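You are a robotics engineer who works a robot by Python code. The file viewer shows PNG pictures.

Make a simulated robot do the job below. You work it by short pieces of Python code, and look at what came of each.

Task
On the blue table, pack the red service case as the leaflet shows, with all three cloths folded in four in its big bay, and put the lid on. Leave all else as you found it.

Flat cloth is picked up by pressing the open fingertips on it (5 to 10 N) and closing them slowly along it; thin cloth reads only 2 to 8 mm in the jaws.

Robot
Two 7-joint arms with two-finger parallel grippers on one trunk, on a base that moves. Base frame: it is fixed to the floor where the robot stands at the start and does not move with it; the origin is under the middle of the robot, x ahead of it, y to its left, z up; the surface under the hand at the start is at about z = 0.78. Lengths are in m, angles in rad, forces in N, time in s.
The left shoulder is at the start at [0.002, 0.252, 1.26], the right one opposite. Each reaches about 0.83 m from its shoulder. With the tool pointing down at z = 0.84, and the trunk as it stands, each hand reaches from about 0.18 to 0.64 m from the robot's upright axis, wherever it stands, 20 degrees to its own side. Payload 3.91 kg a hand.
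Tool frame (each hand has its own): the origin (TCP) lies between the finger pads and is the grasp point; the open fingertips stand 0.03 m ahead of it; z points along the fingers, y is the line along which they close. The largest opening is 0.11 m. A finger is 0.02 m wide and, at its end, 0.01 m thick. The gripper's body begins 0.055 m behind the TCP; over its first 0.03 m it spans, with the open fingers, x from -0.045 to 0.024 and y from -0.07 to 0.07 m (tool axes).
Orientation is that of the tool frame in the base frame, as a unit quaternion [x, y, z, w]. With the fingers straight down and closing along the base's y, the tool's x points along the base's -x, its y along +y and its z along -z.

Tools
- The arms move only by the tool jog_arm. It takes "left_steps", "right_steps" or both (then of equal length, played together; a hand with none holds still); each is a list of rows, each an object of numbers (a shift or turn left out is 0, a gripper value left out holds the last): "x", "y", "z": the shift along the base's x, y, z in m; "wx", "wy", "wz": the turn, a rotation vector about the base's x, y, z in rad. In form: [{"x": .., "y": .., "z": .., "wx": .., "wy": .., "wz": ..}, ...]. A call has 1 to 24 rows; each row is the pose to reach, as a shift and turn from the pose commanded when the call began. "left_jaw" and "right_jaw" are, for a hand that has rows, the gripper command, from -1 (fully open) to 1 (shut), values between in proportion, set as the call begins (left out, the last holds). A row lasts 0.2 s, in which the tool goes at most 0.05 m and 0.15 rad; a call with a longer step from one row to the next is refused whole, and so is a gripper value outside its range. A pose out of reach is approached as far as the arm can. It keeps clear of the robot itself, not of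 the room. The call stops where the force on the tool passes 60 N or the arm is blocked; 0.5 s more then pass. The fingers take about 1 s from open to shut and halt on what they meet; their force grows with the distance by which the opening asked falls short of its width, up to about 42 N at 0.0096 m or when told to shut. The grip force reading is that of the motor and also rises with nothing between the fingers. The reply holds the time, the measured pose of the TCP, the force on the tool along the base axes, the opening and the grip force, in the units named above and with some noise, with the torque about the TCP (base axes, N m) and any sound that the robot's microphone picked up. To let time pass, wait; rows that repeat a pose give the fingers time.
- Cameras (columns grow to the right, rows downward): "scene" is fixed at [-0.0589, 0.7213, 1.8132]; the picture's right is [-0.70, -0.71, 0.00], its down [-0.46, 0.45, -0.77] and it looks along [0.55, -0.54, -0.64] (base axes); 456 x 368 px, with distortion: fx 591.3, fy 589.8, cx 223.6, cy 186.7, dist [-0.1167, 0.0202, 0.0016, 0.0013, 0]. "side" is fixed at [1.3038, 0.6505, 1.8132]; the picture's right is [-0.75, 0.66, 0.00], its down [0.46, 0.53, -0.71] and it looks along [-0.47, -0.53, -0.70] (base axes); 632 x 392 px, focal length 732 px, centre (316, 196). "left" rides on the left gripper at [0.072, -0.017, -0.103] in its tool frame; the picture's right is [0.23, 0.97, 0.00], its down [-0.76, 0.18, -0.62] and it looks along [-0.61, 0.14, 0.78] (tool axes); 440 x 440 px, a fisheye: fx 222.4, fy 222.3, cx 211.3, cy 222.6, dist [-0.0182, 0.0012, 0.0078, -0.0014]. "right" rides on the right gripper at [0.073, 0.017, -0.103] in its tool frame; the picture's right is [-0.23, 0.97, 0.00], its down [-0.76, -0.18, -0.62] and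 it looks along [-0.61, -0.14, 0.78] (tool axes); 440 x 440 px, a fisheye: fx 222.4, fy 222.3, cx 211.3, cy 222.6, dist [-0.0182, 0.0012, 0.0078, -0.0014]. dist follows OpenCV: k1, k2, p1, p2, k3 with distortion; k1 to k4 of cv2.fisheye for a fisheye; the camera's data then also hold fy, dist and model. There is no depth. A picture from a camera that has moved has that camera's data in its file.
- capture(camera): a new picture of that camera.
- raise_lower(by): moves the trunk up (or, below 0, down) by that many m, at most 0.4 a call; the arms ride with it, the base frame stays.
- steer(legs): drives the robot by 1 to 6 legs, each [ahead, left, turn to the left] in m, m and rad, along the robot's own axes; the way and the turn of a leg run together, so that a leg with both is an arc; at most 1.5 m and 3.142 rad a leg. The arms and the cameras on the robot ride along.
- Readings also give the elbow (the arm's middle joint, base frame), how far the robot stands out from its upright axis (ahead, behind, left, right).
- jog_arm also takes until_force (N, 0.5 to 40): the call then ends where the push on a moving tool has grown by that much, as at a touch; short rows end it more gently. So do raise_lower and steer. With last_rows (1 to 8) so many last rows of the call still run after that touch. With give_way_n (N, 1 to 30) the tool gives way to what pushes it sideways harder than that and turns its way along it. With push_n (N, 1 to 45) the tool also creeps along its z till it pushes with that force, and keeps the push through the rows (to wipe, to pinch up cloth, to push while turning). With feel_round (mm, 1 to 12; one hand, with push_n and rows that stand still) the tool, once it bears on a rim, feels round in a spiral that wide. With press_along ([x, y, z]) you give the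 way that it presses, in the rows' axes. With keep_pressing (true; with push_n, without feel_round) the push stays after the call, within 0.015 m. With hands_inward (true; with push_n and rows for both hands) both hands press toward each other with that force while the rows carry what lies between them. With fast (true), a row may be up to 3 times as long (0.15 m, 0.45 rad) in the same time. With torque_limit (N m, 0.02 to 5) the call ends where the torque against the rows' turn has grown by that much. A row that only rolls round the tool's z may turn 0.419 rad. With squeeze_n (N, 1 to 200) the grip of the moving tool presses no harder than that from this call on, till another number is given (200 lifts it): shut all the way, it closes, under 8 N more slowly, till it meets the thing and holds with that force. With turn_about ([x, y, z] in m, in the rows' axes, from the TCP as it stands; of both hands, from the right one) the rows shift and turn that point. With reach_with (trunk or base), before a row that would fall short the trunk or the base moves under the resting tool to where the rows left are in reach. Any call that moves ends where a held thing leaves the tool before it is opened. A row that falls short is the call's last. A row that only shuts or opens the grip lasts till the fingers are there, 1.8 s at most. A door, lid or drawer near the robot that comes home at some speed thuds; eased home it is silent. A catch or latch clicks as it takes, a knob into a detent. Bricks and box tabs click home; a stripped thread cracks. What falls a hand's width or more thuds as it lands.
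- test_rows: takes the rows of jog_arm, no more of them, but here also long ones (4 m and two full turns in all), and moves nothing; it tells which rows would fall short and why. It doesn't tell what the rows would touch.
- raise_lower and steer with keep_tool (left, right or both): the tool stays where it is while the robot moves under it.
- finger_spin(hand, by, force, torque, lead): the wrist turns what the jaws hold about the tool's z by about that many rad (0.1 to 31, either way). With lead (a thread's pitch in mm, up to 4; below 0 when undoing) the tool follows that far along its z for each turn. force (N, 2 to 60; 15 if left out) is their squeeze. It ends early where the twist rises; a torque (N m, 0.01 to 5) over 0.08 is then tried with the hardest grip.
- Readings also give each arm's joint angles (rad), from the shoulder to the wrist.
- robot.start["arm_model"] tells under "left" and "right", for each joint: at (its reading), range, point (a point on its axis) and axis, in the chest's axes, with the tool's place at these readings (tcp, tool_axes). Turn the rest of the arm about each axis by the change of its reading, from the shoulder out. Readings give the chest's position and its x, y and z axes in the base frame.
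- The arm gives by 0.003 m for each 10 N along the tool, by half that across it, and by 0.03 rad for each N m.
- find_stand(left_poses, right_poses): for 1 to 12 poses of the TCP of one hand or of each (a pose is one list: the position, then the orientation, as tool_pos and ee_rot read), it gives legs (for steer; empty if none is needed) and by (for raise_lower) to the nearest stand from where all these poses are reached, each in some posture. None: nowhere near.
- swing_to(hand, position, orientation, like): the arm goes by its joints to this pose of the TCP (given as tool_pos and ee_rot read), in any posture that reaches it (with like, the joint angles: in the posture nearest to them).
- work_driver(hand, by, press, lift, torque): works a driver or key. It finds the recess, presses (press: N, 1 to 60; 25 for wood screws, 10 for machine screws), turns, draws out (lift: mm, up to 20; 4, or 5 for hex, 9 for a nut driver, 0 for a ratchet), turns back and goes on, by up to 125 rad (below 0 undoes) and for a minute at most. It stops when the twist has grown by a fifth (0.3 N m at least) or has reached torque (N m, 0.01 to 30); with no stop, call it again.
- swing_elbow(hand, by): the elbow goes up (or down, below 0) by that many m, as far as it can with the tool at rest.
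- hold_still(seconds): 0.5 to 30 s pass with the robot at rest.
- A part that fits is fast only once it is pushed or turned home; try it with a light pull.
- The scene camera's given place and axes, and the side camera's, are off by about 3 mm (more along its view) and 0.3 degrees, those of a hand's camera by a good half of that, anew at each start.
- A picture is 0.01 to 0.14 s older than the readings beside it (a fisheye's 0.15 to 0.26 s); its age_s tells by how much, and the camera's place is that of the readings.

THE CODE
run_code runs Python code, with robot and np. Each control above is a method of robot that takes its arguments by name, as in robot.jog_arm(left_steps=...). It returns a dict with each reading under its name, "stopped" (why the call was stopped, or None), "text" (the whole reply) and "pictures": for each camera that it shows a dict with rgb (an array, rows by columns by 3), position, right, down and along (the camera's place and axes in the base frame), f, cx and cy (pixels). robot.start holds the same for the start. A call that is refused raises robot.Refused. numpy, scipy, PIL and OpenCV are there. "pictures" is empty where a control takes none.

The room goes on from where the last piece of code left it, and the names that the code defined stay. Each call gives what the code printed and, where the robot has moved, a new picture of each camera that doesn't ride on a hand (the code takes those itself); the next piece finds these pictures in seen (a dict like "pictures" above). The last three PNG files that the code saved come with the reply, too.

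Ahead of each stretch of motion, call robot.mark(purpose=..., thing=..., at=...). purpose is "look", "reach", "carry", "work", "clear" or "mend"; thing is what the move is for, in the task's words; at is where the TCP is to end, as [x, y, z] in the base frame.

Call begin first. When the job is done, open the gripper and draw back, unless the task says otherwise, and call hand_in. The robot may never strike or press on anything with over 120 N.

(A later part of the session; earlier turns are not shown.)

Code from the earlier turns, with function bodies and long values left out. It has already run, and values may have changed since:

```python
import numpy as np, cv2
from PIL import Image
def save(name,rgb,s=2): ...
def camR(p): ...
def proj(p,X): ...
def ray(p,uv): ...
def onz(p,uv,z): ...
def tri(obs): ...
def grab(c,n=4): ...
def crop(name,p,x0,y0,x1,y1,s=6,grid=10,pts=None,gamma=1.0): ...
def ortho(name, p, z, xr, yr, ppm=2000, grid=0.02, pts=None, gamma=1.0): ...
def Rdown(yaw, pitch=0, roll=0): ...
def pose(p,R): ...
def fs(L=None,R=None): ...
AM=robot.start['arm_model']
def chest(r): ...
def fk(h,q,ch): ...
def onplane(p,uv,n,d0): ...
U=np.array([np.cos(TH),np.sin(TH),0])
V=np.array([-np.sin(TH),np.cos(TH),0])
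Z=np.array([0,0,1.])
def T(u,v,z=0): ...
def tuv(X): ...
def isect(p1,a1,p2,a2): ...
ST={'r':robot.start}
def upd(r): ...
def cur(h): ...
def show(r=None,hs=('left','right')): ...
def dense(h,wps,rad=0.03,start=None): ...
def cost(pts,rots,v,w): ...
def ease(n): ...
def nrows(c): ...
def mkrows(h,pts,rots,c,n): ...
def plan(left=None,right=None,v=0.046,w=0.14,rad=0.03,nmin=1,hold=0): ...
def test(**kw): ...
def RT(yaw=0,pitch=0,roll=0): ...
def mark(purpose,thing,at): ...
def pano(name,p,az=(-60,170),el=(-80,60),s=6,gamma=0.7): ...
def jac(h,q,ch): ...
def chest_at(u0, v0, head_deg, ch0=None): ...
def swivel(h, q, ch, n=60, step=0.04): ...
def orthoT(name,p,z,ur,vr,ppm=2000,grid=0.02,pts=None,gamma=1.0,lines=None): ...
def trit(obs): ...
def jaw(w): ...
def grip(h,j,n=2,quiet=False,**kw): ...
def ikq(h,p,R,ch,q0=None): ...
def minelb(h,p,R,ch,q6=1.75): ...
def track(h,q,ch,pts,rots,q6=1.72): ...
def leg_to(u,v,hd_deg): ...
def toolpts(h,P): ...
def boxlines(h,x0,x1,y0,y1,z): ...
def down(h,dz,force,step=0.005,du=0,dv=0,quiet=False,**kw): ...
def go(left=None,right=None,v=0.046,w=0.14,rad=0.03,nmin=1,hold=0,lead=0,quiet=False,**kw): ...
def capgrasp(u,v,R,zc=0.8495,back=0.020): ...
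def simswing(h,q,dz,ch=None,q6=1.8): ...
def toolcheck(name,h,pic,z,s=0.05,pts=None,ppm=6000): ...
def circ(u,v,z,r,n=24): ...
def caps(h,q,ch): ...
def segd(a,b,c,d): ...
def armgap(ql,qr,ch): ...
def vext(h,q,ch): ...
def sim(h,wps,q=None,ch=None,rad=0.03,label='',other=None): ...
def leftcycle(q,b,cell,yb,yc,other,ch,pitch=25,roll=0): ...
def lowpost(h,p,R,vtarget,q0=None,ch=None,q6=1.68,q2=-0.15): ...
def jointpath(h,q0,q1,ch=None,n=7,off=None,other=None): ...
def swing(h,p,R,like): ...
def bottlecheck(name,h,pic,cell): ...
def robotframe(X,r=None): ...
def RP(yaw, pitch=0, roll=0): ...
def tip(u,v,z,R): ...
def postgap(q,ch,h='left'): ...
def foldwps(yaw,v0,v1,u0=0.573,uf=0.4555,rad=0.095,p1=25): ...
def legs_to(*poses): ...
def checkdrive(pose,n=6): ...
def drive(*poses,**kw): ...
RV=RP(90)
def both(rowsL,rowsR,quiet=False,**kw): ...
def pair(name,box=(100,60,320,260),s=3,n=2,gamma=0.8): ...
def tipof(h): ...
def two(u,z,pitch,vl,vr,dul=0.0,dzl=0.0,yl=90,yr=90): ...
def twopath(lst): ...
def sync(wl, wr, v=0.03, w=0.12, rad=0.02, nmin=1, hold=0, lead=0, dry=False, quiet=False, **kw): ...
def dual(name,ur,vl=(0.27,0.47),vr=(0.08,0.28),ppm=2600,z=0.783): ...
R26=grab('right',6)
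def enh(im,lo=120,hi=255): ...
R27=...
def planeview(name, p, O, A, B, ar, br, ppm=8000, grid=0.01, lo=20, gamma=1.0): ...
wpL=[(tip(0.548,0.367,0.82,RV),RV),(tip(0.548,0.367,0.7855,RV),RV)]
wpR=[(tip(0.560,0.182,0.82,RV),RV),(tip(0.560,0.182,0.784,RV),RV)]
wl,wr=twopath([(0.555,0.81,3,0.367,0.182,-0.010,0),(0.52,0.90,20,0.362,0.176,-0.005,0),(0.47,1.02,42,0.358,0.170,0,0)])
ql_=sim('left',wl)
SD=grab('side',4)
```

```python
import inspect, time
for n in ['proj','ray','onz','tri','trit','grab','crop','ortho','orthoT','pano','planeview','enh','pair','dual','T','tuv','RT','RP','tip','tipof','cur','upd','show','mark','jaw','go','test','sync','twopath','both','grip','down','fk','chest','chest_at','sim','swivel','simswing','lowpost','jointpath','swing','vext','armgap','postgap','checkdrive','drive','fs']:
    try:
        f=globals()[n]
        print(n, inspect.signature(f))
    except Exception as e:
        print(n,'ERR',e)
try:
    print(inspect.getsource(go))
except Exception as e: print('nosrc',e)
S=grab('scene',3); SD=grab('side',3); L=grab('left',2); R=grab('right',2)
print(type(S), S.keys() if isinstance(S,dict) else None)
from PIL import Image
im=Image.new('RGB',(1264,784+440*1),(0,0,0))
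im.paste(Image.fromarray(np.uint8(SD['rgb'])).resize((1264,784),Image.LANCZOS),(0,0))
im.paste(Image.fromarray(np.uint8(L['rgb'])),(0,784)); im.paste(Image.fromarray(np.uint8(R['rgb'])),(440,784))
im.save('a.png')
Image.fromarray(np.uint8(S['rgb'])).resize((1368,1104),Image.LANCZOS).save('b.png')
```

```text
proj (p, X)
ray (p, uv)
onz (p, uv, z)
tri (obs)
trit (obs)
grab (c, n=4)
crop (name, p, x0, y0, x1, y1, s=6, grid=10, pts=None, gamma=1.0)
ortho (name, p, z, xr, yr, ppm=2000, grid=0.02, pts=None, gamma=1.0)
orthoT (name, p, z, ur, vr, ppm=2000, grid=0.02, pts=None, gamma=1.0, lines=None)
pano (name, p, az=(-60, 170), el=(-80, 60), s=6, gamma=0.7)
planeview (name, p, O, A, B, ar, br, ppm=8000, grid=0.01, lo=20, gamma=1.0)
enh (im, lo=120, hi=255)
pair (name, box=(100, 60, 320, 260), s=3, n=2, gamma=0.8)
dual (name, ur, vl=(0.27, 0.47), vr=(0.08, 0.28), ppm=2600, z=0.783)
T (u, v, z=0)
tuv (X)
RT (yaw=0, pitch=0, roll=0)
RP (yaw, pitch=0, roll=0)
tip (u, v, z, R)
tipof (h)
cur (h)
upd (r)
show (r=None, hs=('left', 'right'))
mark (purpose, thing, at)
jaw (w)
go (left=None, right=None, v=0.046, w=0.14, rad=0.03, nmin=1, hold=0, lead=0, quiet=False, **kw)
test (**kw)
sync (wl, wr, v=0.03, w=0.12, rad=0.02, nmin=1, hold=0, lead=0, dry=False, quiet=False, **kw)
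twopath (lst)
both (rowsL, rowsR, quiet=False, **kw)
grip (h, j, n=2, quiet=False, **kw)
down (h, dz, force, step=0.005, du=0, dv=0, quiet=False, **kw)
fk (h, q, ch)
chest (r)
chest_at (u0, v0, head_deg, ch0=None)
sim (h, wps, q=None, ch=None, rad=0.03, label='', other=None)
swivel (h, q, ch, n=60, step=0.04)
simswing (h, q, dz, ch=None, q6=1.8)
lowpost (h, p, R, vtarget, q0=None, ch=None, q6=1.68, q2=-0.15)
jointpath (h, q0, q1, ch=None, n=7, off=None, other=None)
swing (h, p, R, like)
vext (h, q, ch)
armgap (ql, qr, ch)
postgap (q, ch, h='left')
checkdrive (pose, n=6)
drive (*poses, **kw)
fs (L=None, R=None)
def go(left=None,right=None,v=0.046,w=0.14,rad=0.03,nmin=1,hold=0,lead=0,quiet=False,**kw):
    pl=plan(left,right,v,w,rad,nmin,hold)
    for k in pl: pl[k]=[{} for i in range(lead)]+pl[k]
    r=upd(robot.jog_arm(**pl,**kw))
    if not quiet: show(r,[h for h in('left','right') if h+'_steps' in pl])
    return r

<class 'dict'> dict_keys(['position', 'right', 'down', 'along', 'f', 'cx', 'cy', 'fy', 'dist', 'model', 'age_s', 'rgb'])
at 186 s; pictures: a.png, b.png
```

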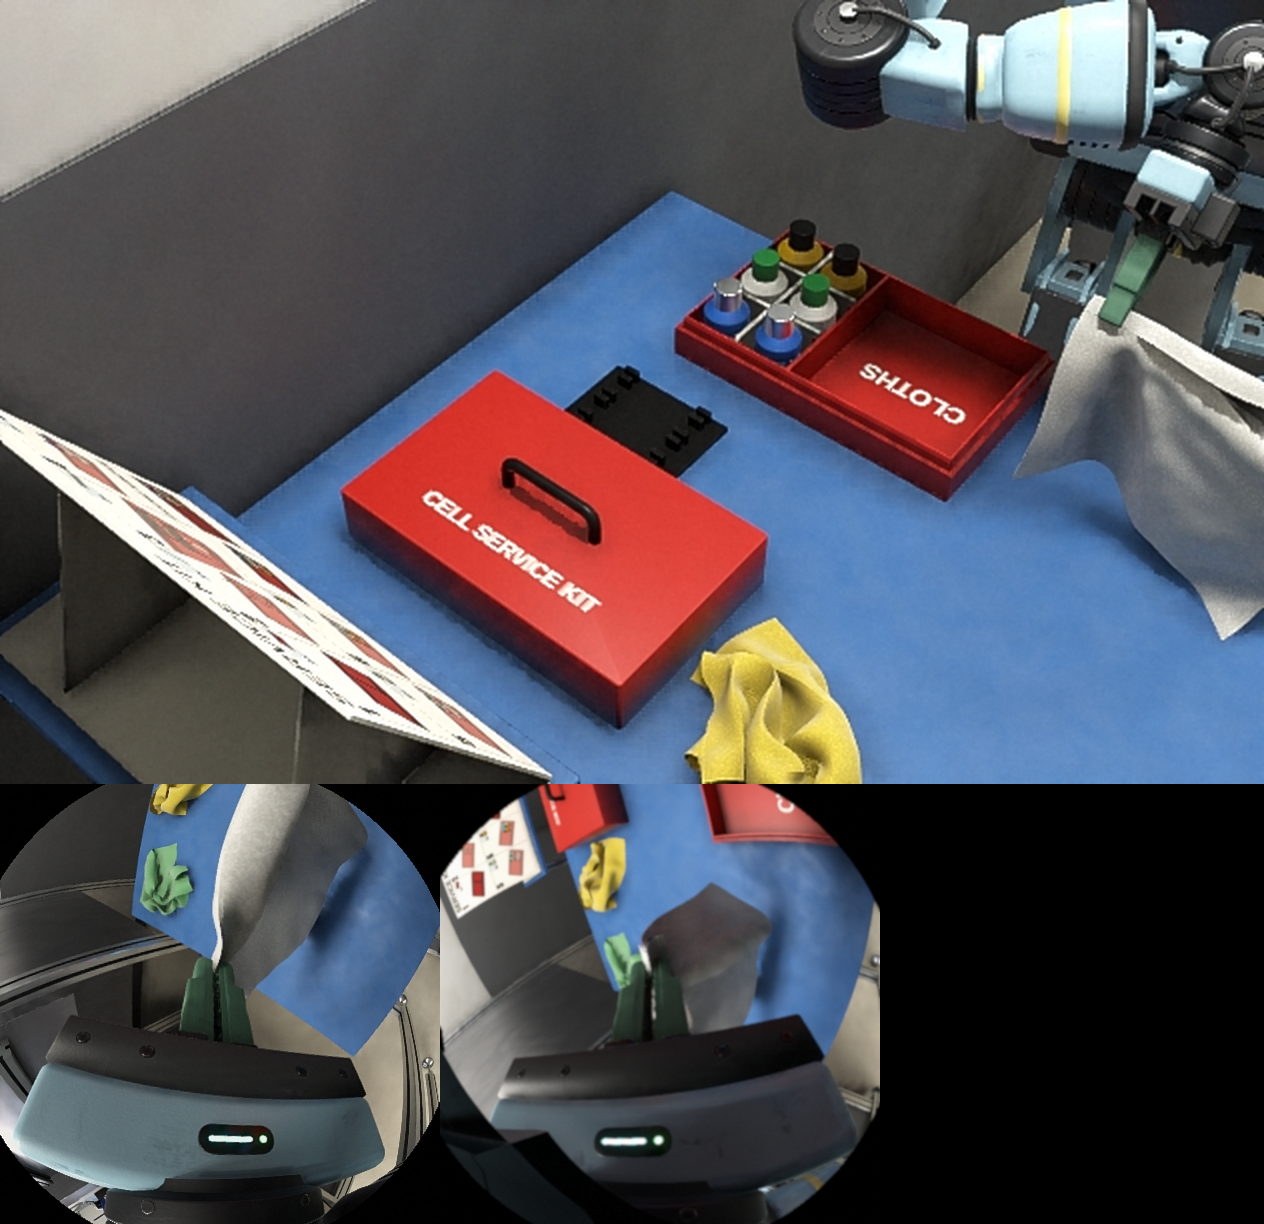

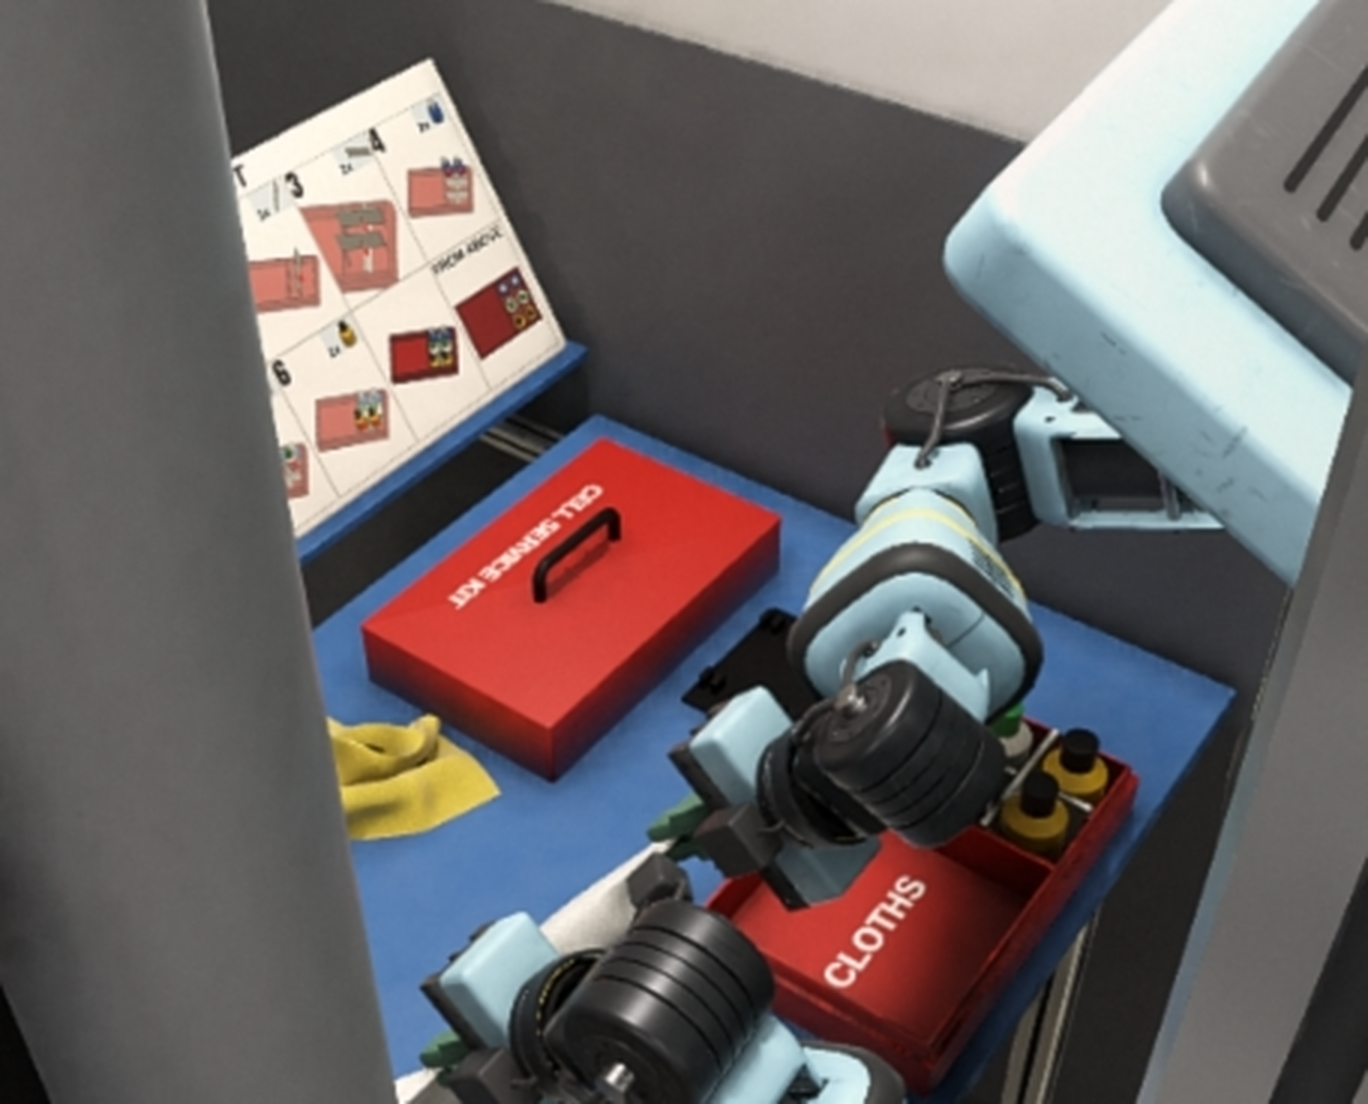

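```python
show()
a=crop(None,L,120,0,400,240,3.5,20,gamma=0.8); b=crop(None,R,120,40,400,280,3.5,20,gamma=0.8)
Image.fromarray(np.hstack([a,b])).save('a.png')
crop('b.png',SD,480,100,632,340,5,10)
```

```text
t 185.4 stopped: None | base [0.0579, 0.1132, 0.367] chest [0.0403, 0.1053, 1.2627] trunk [-0.515, -0.001]
  left uvz [0.4499 0.3583 1.0423] zdir [ 0.667  0.001 -0.745] yaw 90.0 F [ 0.3 -0.2 -0.1] w 0.0022 gf 14.9 elb [0.13  0.334 0.944] q [ 0.34 -0.1  -0.14  2.33 -0.01 -1.83  1.49]
  right uvz [0.4495 0.1696 1.0417] zdir [ 0.669 -0.001 -0.743] yaw 90.2 F [-0.2  0.  -0.2] w 0.004 gf 16.4 elb [ 0.439 -0.113  1.143] q [ 1.32  0.19 -1.51  2.07  0.53 -2.01  0.26]
  >> left joints allow a turn about the tool's z of: [6.283, 0.0]
  >> right joints allow a turn about the tool's z of: [2.618, -3.84]
  >> stops so far: 2
at 186 s; pictures: a.png, b.png
```

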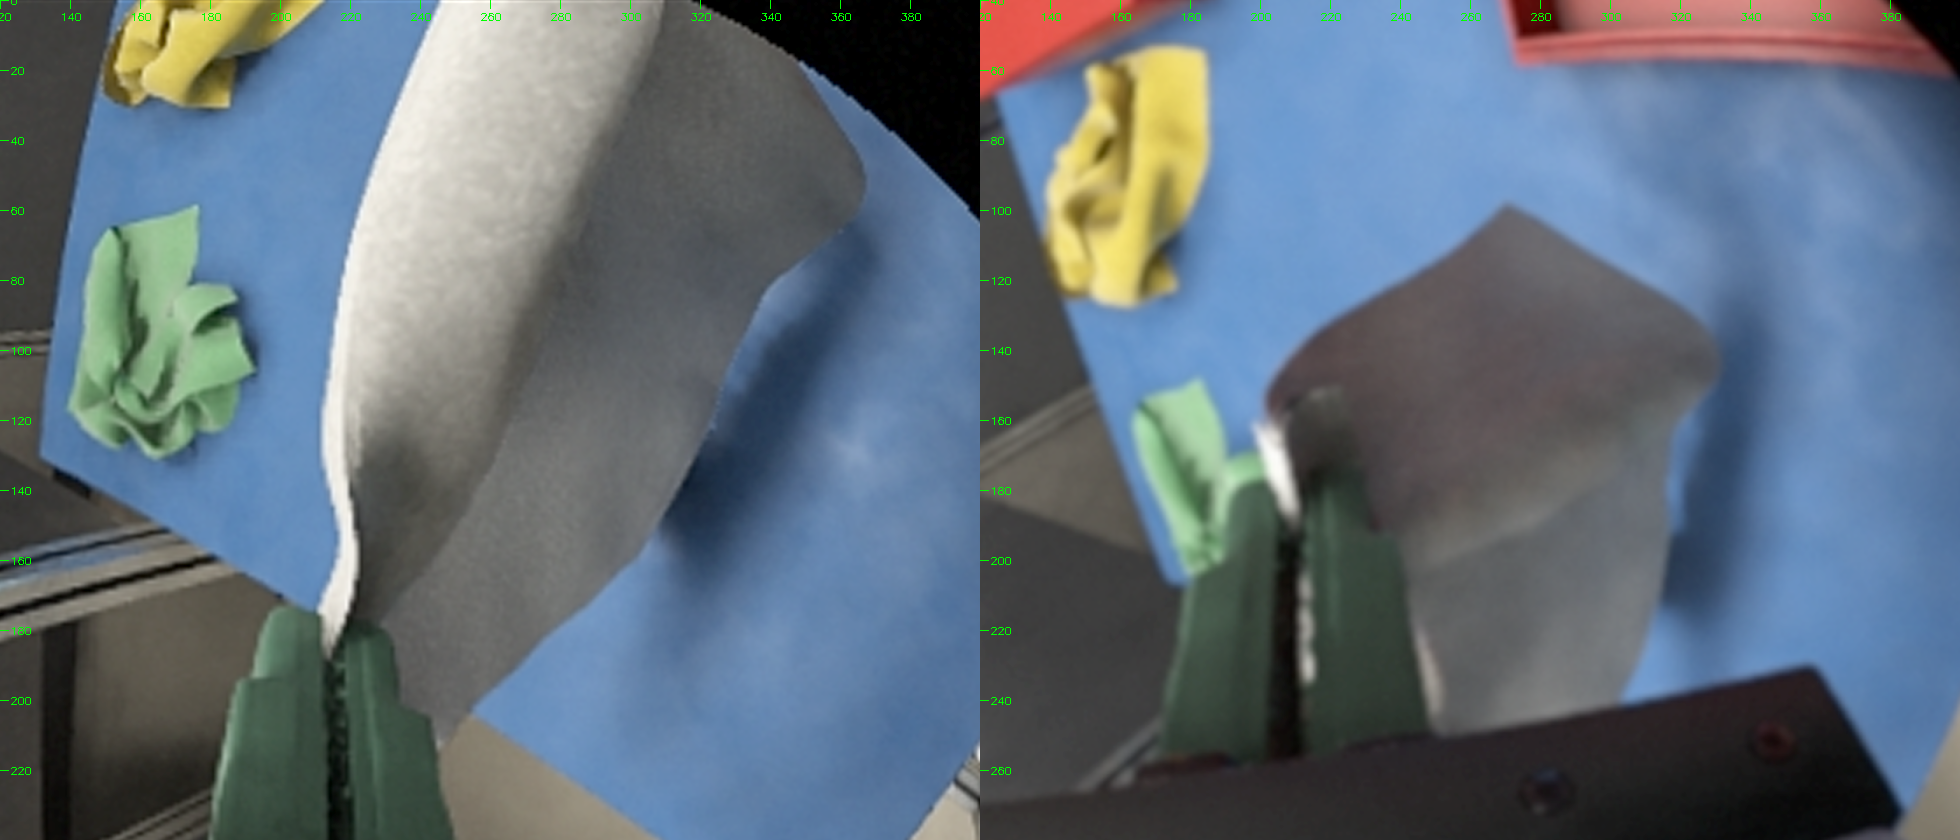

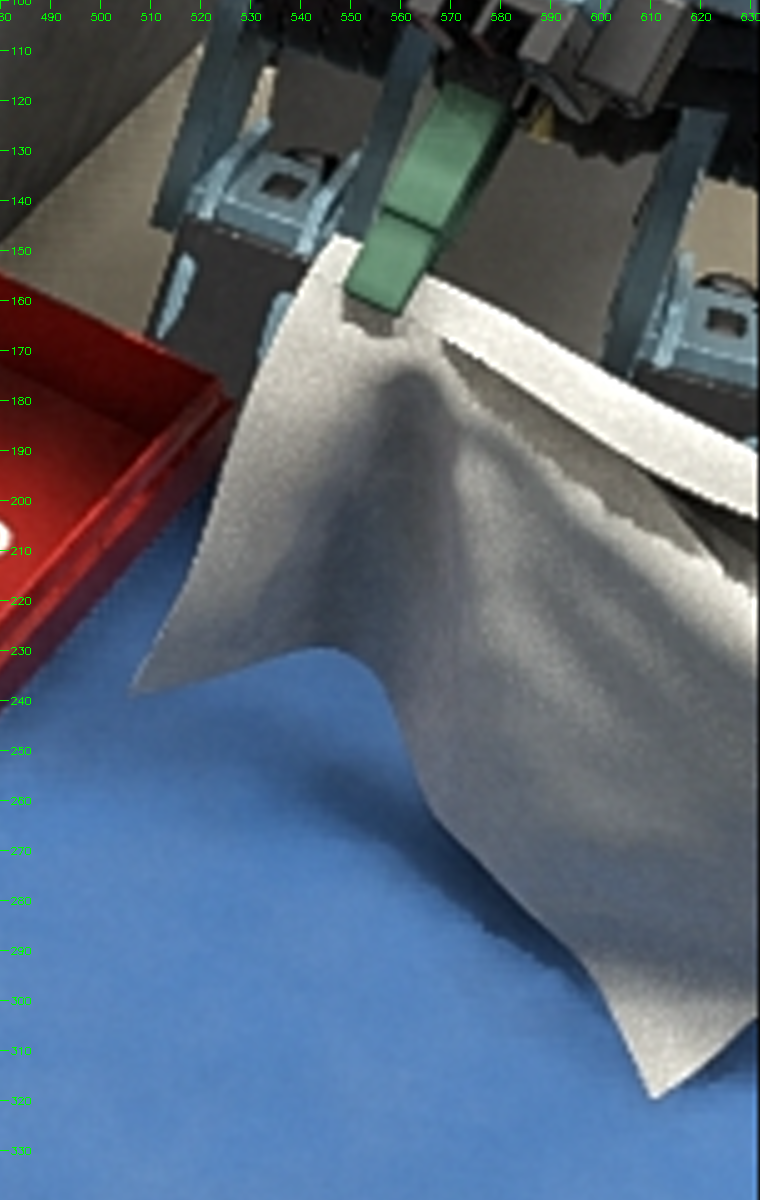

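```python
print('BR',trit([(SD,(506.5,238)),(R,(271,98.5))]))
print('wave',trit([(SD,(546,229)),(R,(331,142)),(L,(367,52))]))
print('TR top',trit([(SD,(547,148)),(R,(202,152))]))
print('BL on table',tuv(onz(SD,[(611,319),(598,295),(632,303)],0.782)))
for z in (0.8,0.82,0.84): print(z,tuv(onz(SD,[(611,319),(598,295),(565,262)],z)))
a=crop(None,L,100,0,400,330,3,20,gamma=0.6); b=crop(None,R,160,80,360,300,4.5,20,gamma=0.55)
Image.fromarray(np.hstack([a,b])).save('a.png')
crop('b.png',SD,530,130,632,240,11,10)
for z in (0.782,):
    X=onz(SD,[(611,319)],z); print(proj(L,X),proj(R,X))
```

```text
BR (array([0.5083, 0.1422, 0.8519]), [array([-0.4, -0.1]), array([0.2, 0.5])])
wave (array([0.4348, 0.1896, 0.8459]), [array([3.1, 0.2]), array([-0.8, -3.7]), array([-0.5, -0.7])])
TR top (array([0.4566, 0.145 , 1.0298]), [array([-3.8, -0.6]), array([4.4, 9.5])])
BL on table [[0.4955 0.3519 0.782 ]
 [0.4611 0.3128 0.782 ]
 [0.4398 0.366  0.782 ]]
0.8 [[0.5112 0.3533 0.8   ]
 [0.4773 0.3149 0.8   ]
 [0.4449 0.2373 0.8   ]]
0.82 [[0.5285 0.355  0.82  ]
 [0.4954 0.3173 0.82  ]
 [0.4635 0.2412 0.82  ]]
0.84 [[0.5459 0.3566 0.84  ]
 [0.5134 0.3197 0.84  ]
 [0.4822 0.2451 0.84  ]]
[[297.6273 142.8158]] [[304.9429 205.6243]]
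at 186 s; pictures: a.png, b.png
```

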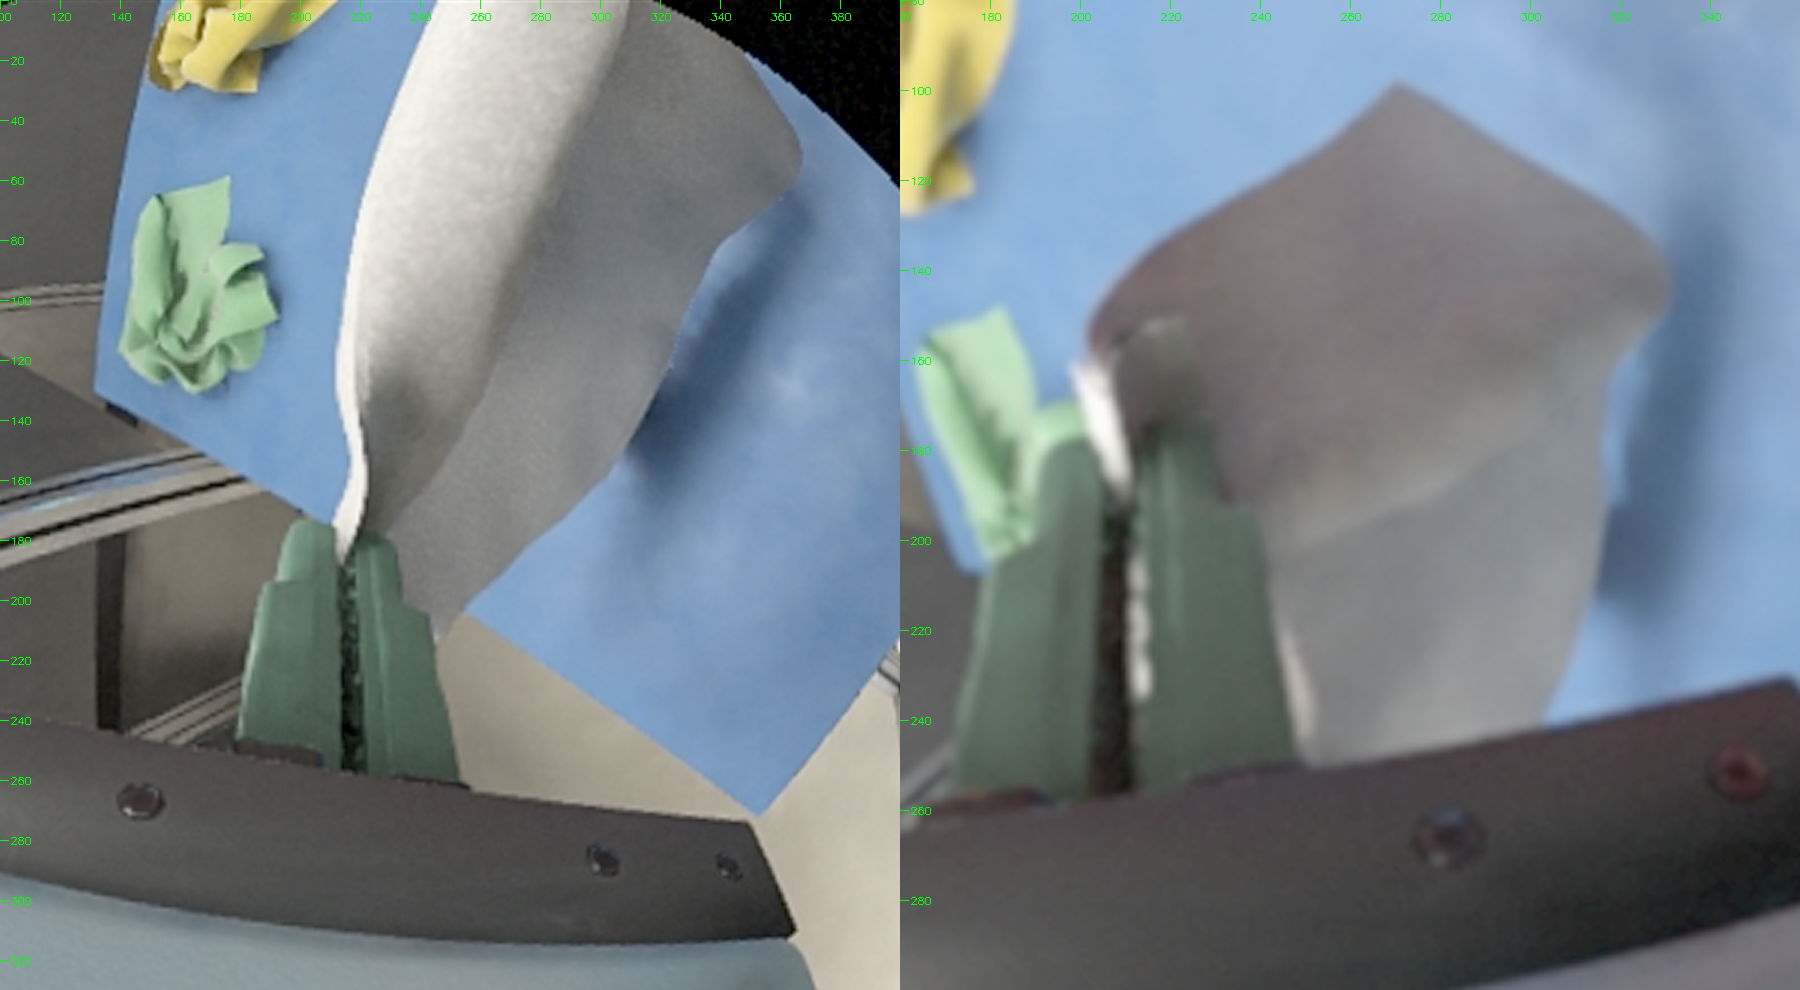

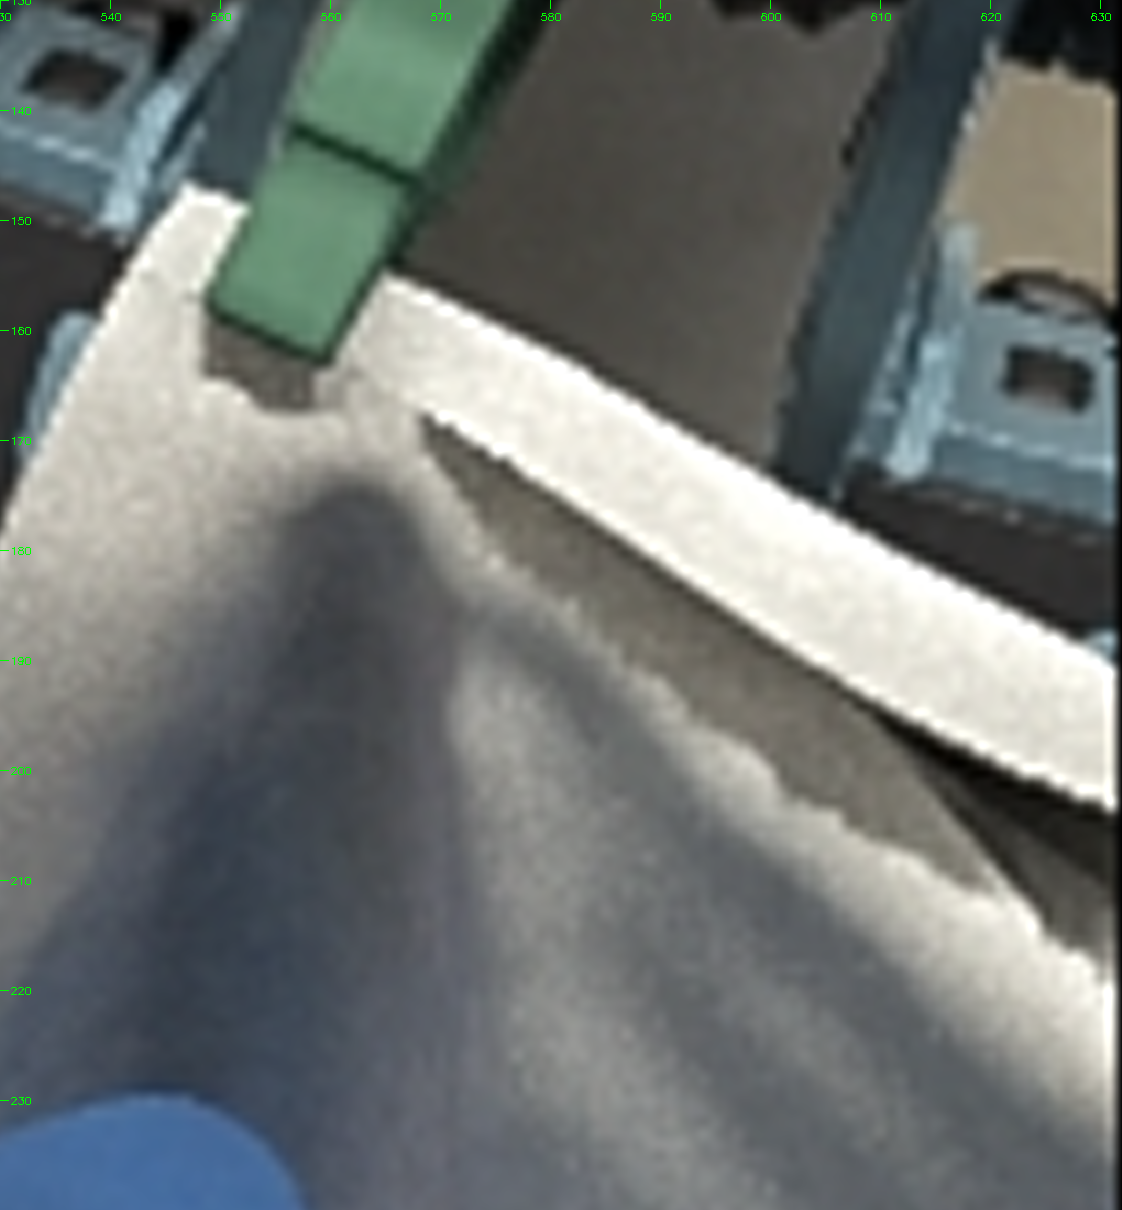

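```python
print(AM['left']['range'],AM['right']['range'])
for u0,p0 in [(0.40,42),(0.36,42),(0.33,42),(0.36,30)]:
    wl,wr=twopath([(0.44,1.02,42,0.358,0.17,0,0.045),(u0,1.00,p0,0.358,0.17,0,0.06)])
    ql=sim('left',wl,label='%.2f %d'%(u0,p0)); qr=sim('right',wr,other=ql)
    sync(wl,wr,dry=True)
```

```text
[[-1.15192, 2.96706], [-0.40143, 2.56563], [-2.56563, 2.56563], [0.03491, 2.51327], [-2.86234, 2.86234], [-2.00713, 2.00713], [-3.00197, 3.00197]] [[-1.15192, 2.96706], [-0.40143, 2.56563], [-2.56563, 2.56563], [0.03491, 2.51327], [-2.86234, 2.86234], [-2.00713, 2.00713], [-3.00197, 3.00197]]
0.40 42 left elb v[0.332,0.335] u[0.13,0.15] zmin 0.94 end [0.134 0.332 0.945] err 0.0318 mg j6 0.01 gap 0.029 vext[0.255,0.419] q [ 0.35 -0.1  -0.13  2.49 -0.02 -2.    1.48]
 right elb v[-0.112,-0.042] u[0.44,0.46] zmin 1.16 end [ 0.445 -0.042  1.278] err 0.0001 mg j6 0.03 gap 0.030 vext[-0.210,0.230] q [ 1.78 -0.02 -1.96  2.17  0.95 -1.77  0.88]
5 rows left hand would fall short: row 4, 5 (row 4: joint 4, 6 at its end (1 is at the shoulder); short by 0.015 m and 0.0 rad; the last pose is in reach with the trunk moved by -0.35 m; with reach_with the robot looks for a place from which the rows are in reach)
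0.36 42 left elb v[0.232,0.335] u[0.13,0.15] zmin 0.94 end [0.133 0.232 0.967] err 0.0737 mg j2 -0.02 gap 0.029 vext[0.167,0.424] q [ 0.29 -0.42  0.03  2.48 -0.25 -1.91  1.08]
 right elb v[-0.112,-0.005] u[0.43,0.46] zmin 1.16 end [ 0.429 -0.005  1.296] err 0.0001 mg j6 0.03 gap 0.021 vext[-0.210,0.230] q [ 1.84 -0.14 -1.98  2.22  1.04 -1.77  1.04]
7 rows left hand would fall short: row 4, 5, 6, 7 (row 4: joint 4, 6 at its end (1 is at the shoulder); short by 0.015 m and 0.0 rad; the last pose is in reach with the trunk moved by -0.3 m; with reach_with the robot looks for a place from which the rows are in reach)
0.33 42 left elb v[0.227,0.335] u[0.11,0.15] zmin 0.94 end [0.112 0.227 0.962] err 0.1037 mg j2 -0.02 gap 0.029 vext[0.162,0.424] q [ 0.22 -0.43  0.03  2.48 -0.22 -1.84  1.07]
 right elb v[-0.112,0.023] u[0.41,0.46] zmin 1.16 end [0.413 0.023 1.307] err 0.0001 mg j6 0.03 gap 0.011 vext[-0.210,0.230] q [ 1.87 -0.24 -1.99  2.24  1.12 -1.77  1.16]
8 rows left hand would fall short: row 4, 5, 6, 7, 8 (row 4: joint 4, 6 at its end (1 is at the shoulder); short by 0.018 m and 0.0 rad; the last pose is in reach with the trunk moved by -0.3 m; with reach_with the robot looks for a place from which the rows are in reach)
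right hand would fall short: row 8 (row 8: the arm would meet the robot's body; short by 0.004 m and 0.0 rad; no clear posture reaches the last pose from here; it does with the base -0.071 m ahead and 0.071 to the left; it does with the tool turned by [-0.157, 0.157, -0.122] rad about the base axes; with reach_with the robot looks for a place from which the rows are in reach)
0.36 30 left elb v[0.214,0.335] u[0.04,0.15] zmin 0.94 end [0.041 0.216 0.954] err 0.1187 mg j2 -0.02 gap 0.026 vext[0.149,0.418] q [-0.01 -0.4  -0.11  2.45 -0.29 -1.77  1.16]
 right elb v[-0.112,-0.057] u[0.44,0.46] zmin 1.16 end [ 0.45  -0.057  1.252] err 0.0001 mg j6 0.03 gap 0.009 vext[-0.210,0.230] q [ 1.69  0.03 -1.81  2.2   1.07 -1.77  0.82]
6 rows left hand would fall short: row 4, 5, 6 (row 4: joint 4, 6 at its end (1 is at the shoulder); short by 0.017 m and 0.035 rad; the last pose is in reach with the trunk moved by -0.3 m; with reach_with the robot looks for a place from which the rows are in reach)
at 186 s; pictures: scene, side
```

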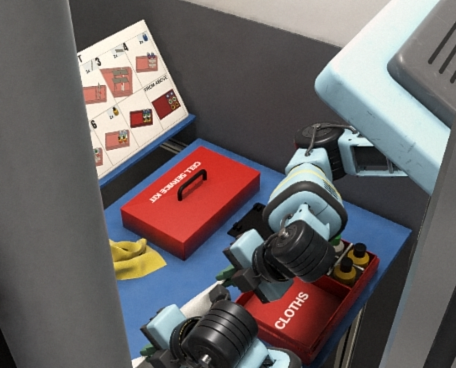

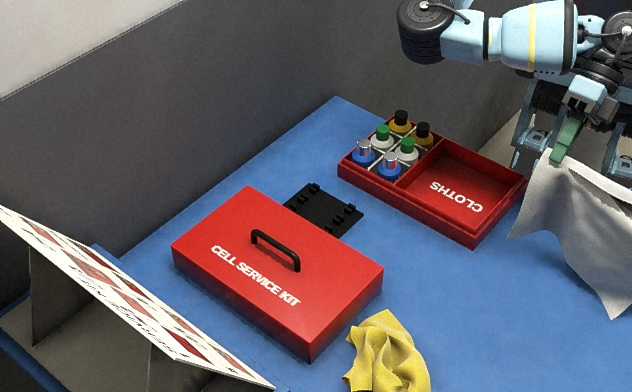

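```python
wl,wr=twopath([(0.52,1.02,42,0.358,0.17,0,0.04),(0.635,1.005,35,0.358,0.17,0,0.06)])
ql=sim('left',wl); qr=sim('right',wr,other=ql)
wl2,wr2=twopath([(0.585,0.975,35,0.358,0.17,0,0.06),(0.425,0.80,25,0.358,0.17,0,0.06),(0.42,0.79,20,0.358,0.17,-0.06,0.0)])
ql2=sim('left',wl2,q=ql,other=qr); qr2=sim('right',wr2,q=qr,other=ql2)
print(armgap(ql2,qr2,chest(ST['r'])))
```

```text
left elb v[0.334,0.344] u[0.13,0.28] zmin 0.94 end [0.277 0.344 1.042] err 0.0000 mg j6 0.12 gap 0.033 vext[0.255,0.418] q [ 0.87 -0.16 -0.1   1.62 -0.03 -1.78  1.52]
 right elb v[-0.132,-0.103] u[0.44,0.46] zmin 1.16 end [ 0.461 -0.129  1.246] err 0.0001 mg j6 0.03 gap 0.034 vext[-0.210,0.230] q [ 1.66  0.25 -1.76  1.55  0.92 -1.38  0.07]
 left elb v[0.331,0.344] u[-0.02,0.28] zmin 0.93 end [-0.015  0.331  0.929] err 0.0000 mg j6 0.18 gap 0.029 vext[0.255,0.418] q [-0.1  -0.02 -0.13  2.1  -0.01 -1.54  1.48]
 right elb v[-0.130,-0.101] u[0.43,0.46] zmin 1.11 end [ 0.425 -0.104  1.113] err 0.0000 mg j2 0.54 gap 0.045 vext[-0.210,0.230] q [ 1.26  0.15 -1.95  1.72  0.73 -1.37  0.46]
0.04631368549072273
at 186 s; pictures: none, as the robot has not moved
```

```python
mark('work','white cloth',wl[-1][0])
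r=sync(wl,wr,v=0.03)
L=grab('left',2); R=grab('right',2); SD=grab('side',2)
a=crop(None,L,120,0,400,260,3,20,gamma=0.7); b=crop(None,R,120,40,400,300,3,20,gamma=0.7)
Image.fromarray(np.hstack([a,b])).save('a.png')
crop('b.png',SD,440,160,632,392,4,10)
```

```text
8 rows every row is in reach
t 187.6 stopped: None | base [0.0579, 0.1132, 0.367] chest [0.0399, 0.105, 1.263] trunk [-0.515, -0.001]
  left uvz [0.618  0.3556 1.0894] zdir [ 0.572 -0.002 -0.82 ] yaw 89.8 F [-0.  -3.2 -1.8] w 0.0022 gf 15.0 elb [0.276 0.339 1.043] q [ 0.87 -0.17 -0.1   1.61 -0.04 -1.77  1.51]
  right uvz [0.618  0.171  1.0309] zdir [ 0.575  0.014 -0.818] yaw 89.8 F [-0.3  3.4  1.7] w 0.004 gf 17.2 elb [ 0.453 -0.135  1.19 ] q [ 1.46  0.26 -1.5   1.55  0.74 -1.52 -0.07]
  >> left joints allow a turn about the tool's z of: [5.411, -0.349]
  >> right joints allow a turn about the tool's z of: [3.84, -3.316]
  >> stops so far: 2
at 188 s; pictures: scene, side, a.png, b.png
```

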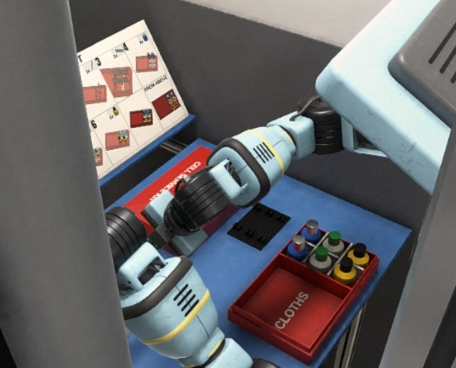

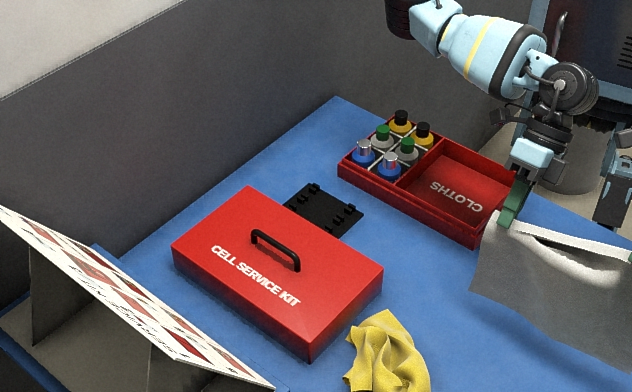

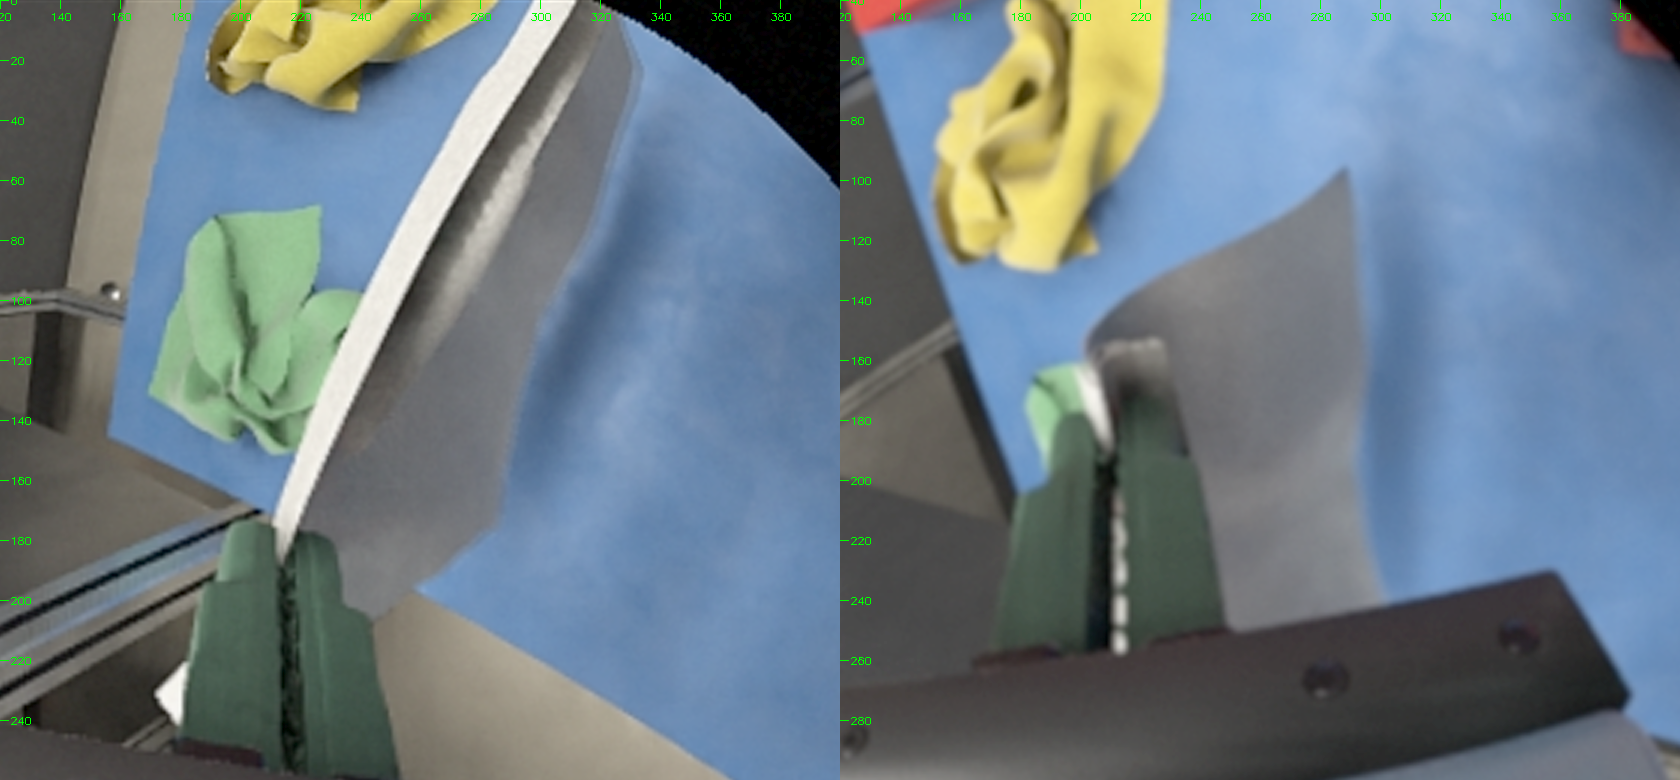

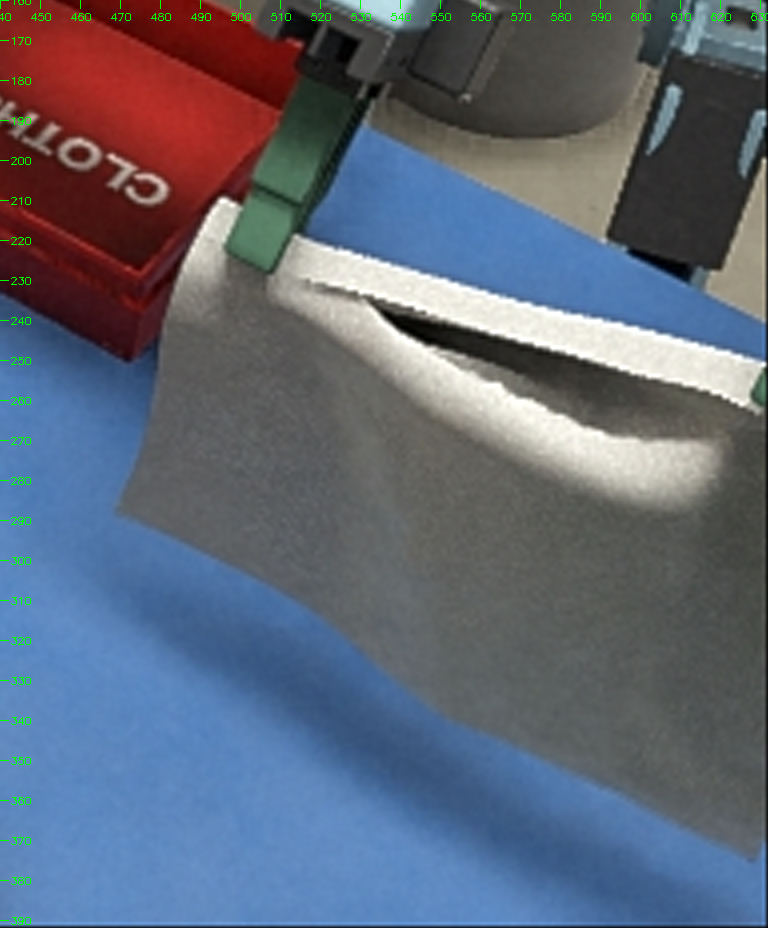

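```python
print('BR',trit([(SD,(469,288.5)),(R,(289,95.5))]))
print('BL',trit([(SD,(628.5,375.5)),(L,(286,175))]))
print(tipof('left'),tipof('right'))
```

```text
BR (array([0.631 , 0.1438, 0.8301]), [array([-0.3, -0.1]), array([0.2, 0.4])])
BL (array([0.6263, 0.4137, 0.8324]), [array([-5.2, -0.6]), array([-0.4,  4.4])])
[0.6352 0.3556 1.0648] [0.6353 0.1714 1.0064]
at 188 s; pictures: none, as the robot has not moved
```

```python
wl,wr=twopath([(0.632,0.964,35,0.354,0.172,0,0.057),(0.598,0.944,35,0.354,0.172,0,0.057),(0.47,0.822,28,0.354,0.172,0,0.057),(0.432,0.797,25,0.354,0.172,-0.025,0.035),(0.425,0.795,25,0.354,0.172,-0.056,0.0)])
ql=sim('left',wl); qr=sim('right',wr,other=ql)
mark('work','white cloth',wl[-1][0])
r=sync(wl,wr,v=0.024,rad=0.015)
L=grab('left',2); R=grab('right',2); SD=grab('side',2)
a=crop(None,L,60,0,340,260,3,20,gamma=0.8); b=crop(None,R,60,40,340,300,3,20,gamma=0.8)
Image.fromarray(np.hstack([a,b])).save('a.png')
crop('b.png',SD,440,160,632,392,4,10)
```

```text
left elb v[0.324,0.340] u[-0.02,0.28] zmin 0.93 end [-0.025  0.324  0.931] err 0.0000 mg j2 0.23 gap 0.030 vext[0.251,0.416] q [-0.13 -0.03 -0.13  2.12 -0.02 -1.44  1.47]
 right elb v[-0.136,-0.123] u[0.39,0.45] zmin 1.06 end [ 0.394 -0.123  1.06 ] err 0.0000 mg j6 0.46 gap 0.038 vext[-0.210,0.232] q [ 1.06  0.19 -1.74  1.73  0.49 -1.55  0.32]
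18 rows every row is in reach
t 192.0 stopped: None | base [0.0579, 0.1132, 0.367] chest [0.0403, 0.1053, 1.2626] trunk [-0.515, -0.001]
  left uvz [0.3574 0.3556 0.8223] zdir [ 0.429 -0.001 -0.903] yaw 90.0 F [ 0.8 -1.7  0.6] w 0.0022 gf 15.3 elb [-0.024  0.329  0.93 ] q [-0.13 -0.02 -0.13  2.12 -0.01 -1.44  1.48]
  right uvz [0.4126 0.1717 0.821 ] zdir [ 0.422 -0.008 -0.907] yaw 90.0 F [-0.7  1.3  0. ] w 0.004 gf 18.0 elb [ 0.391 -0.124  1.057] q [ 1.04  0.19 -1.73  1.72  0.48 -1.56  0.31]
  >> left joints allow a turn about the tool's z of: [6.283, -0.175]
  >> right joints allow a turn about the tool's z of: [3.142, -4.014]
  >> stops so far: 2
at 192 s; pictures: scene, side, a.png, b.png
```

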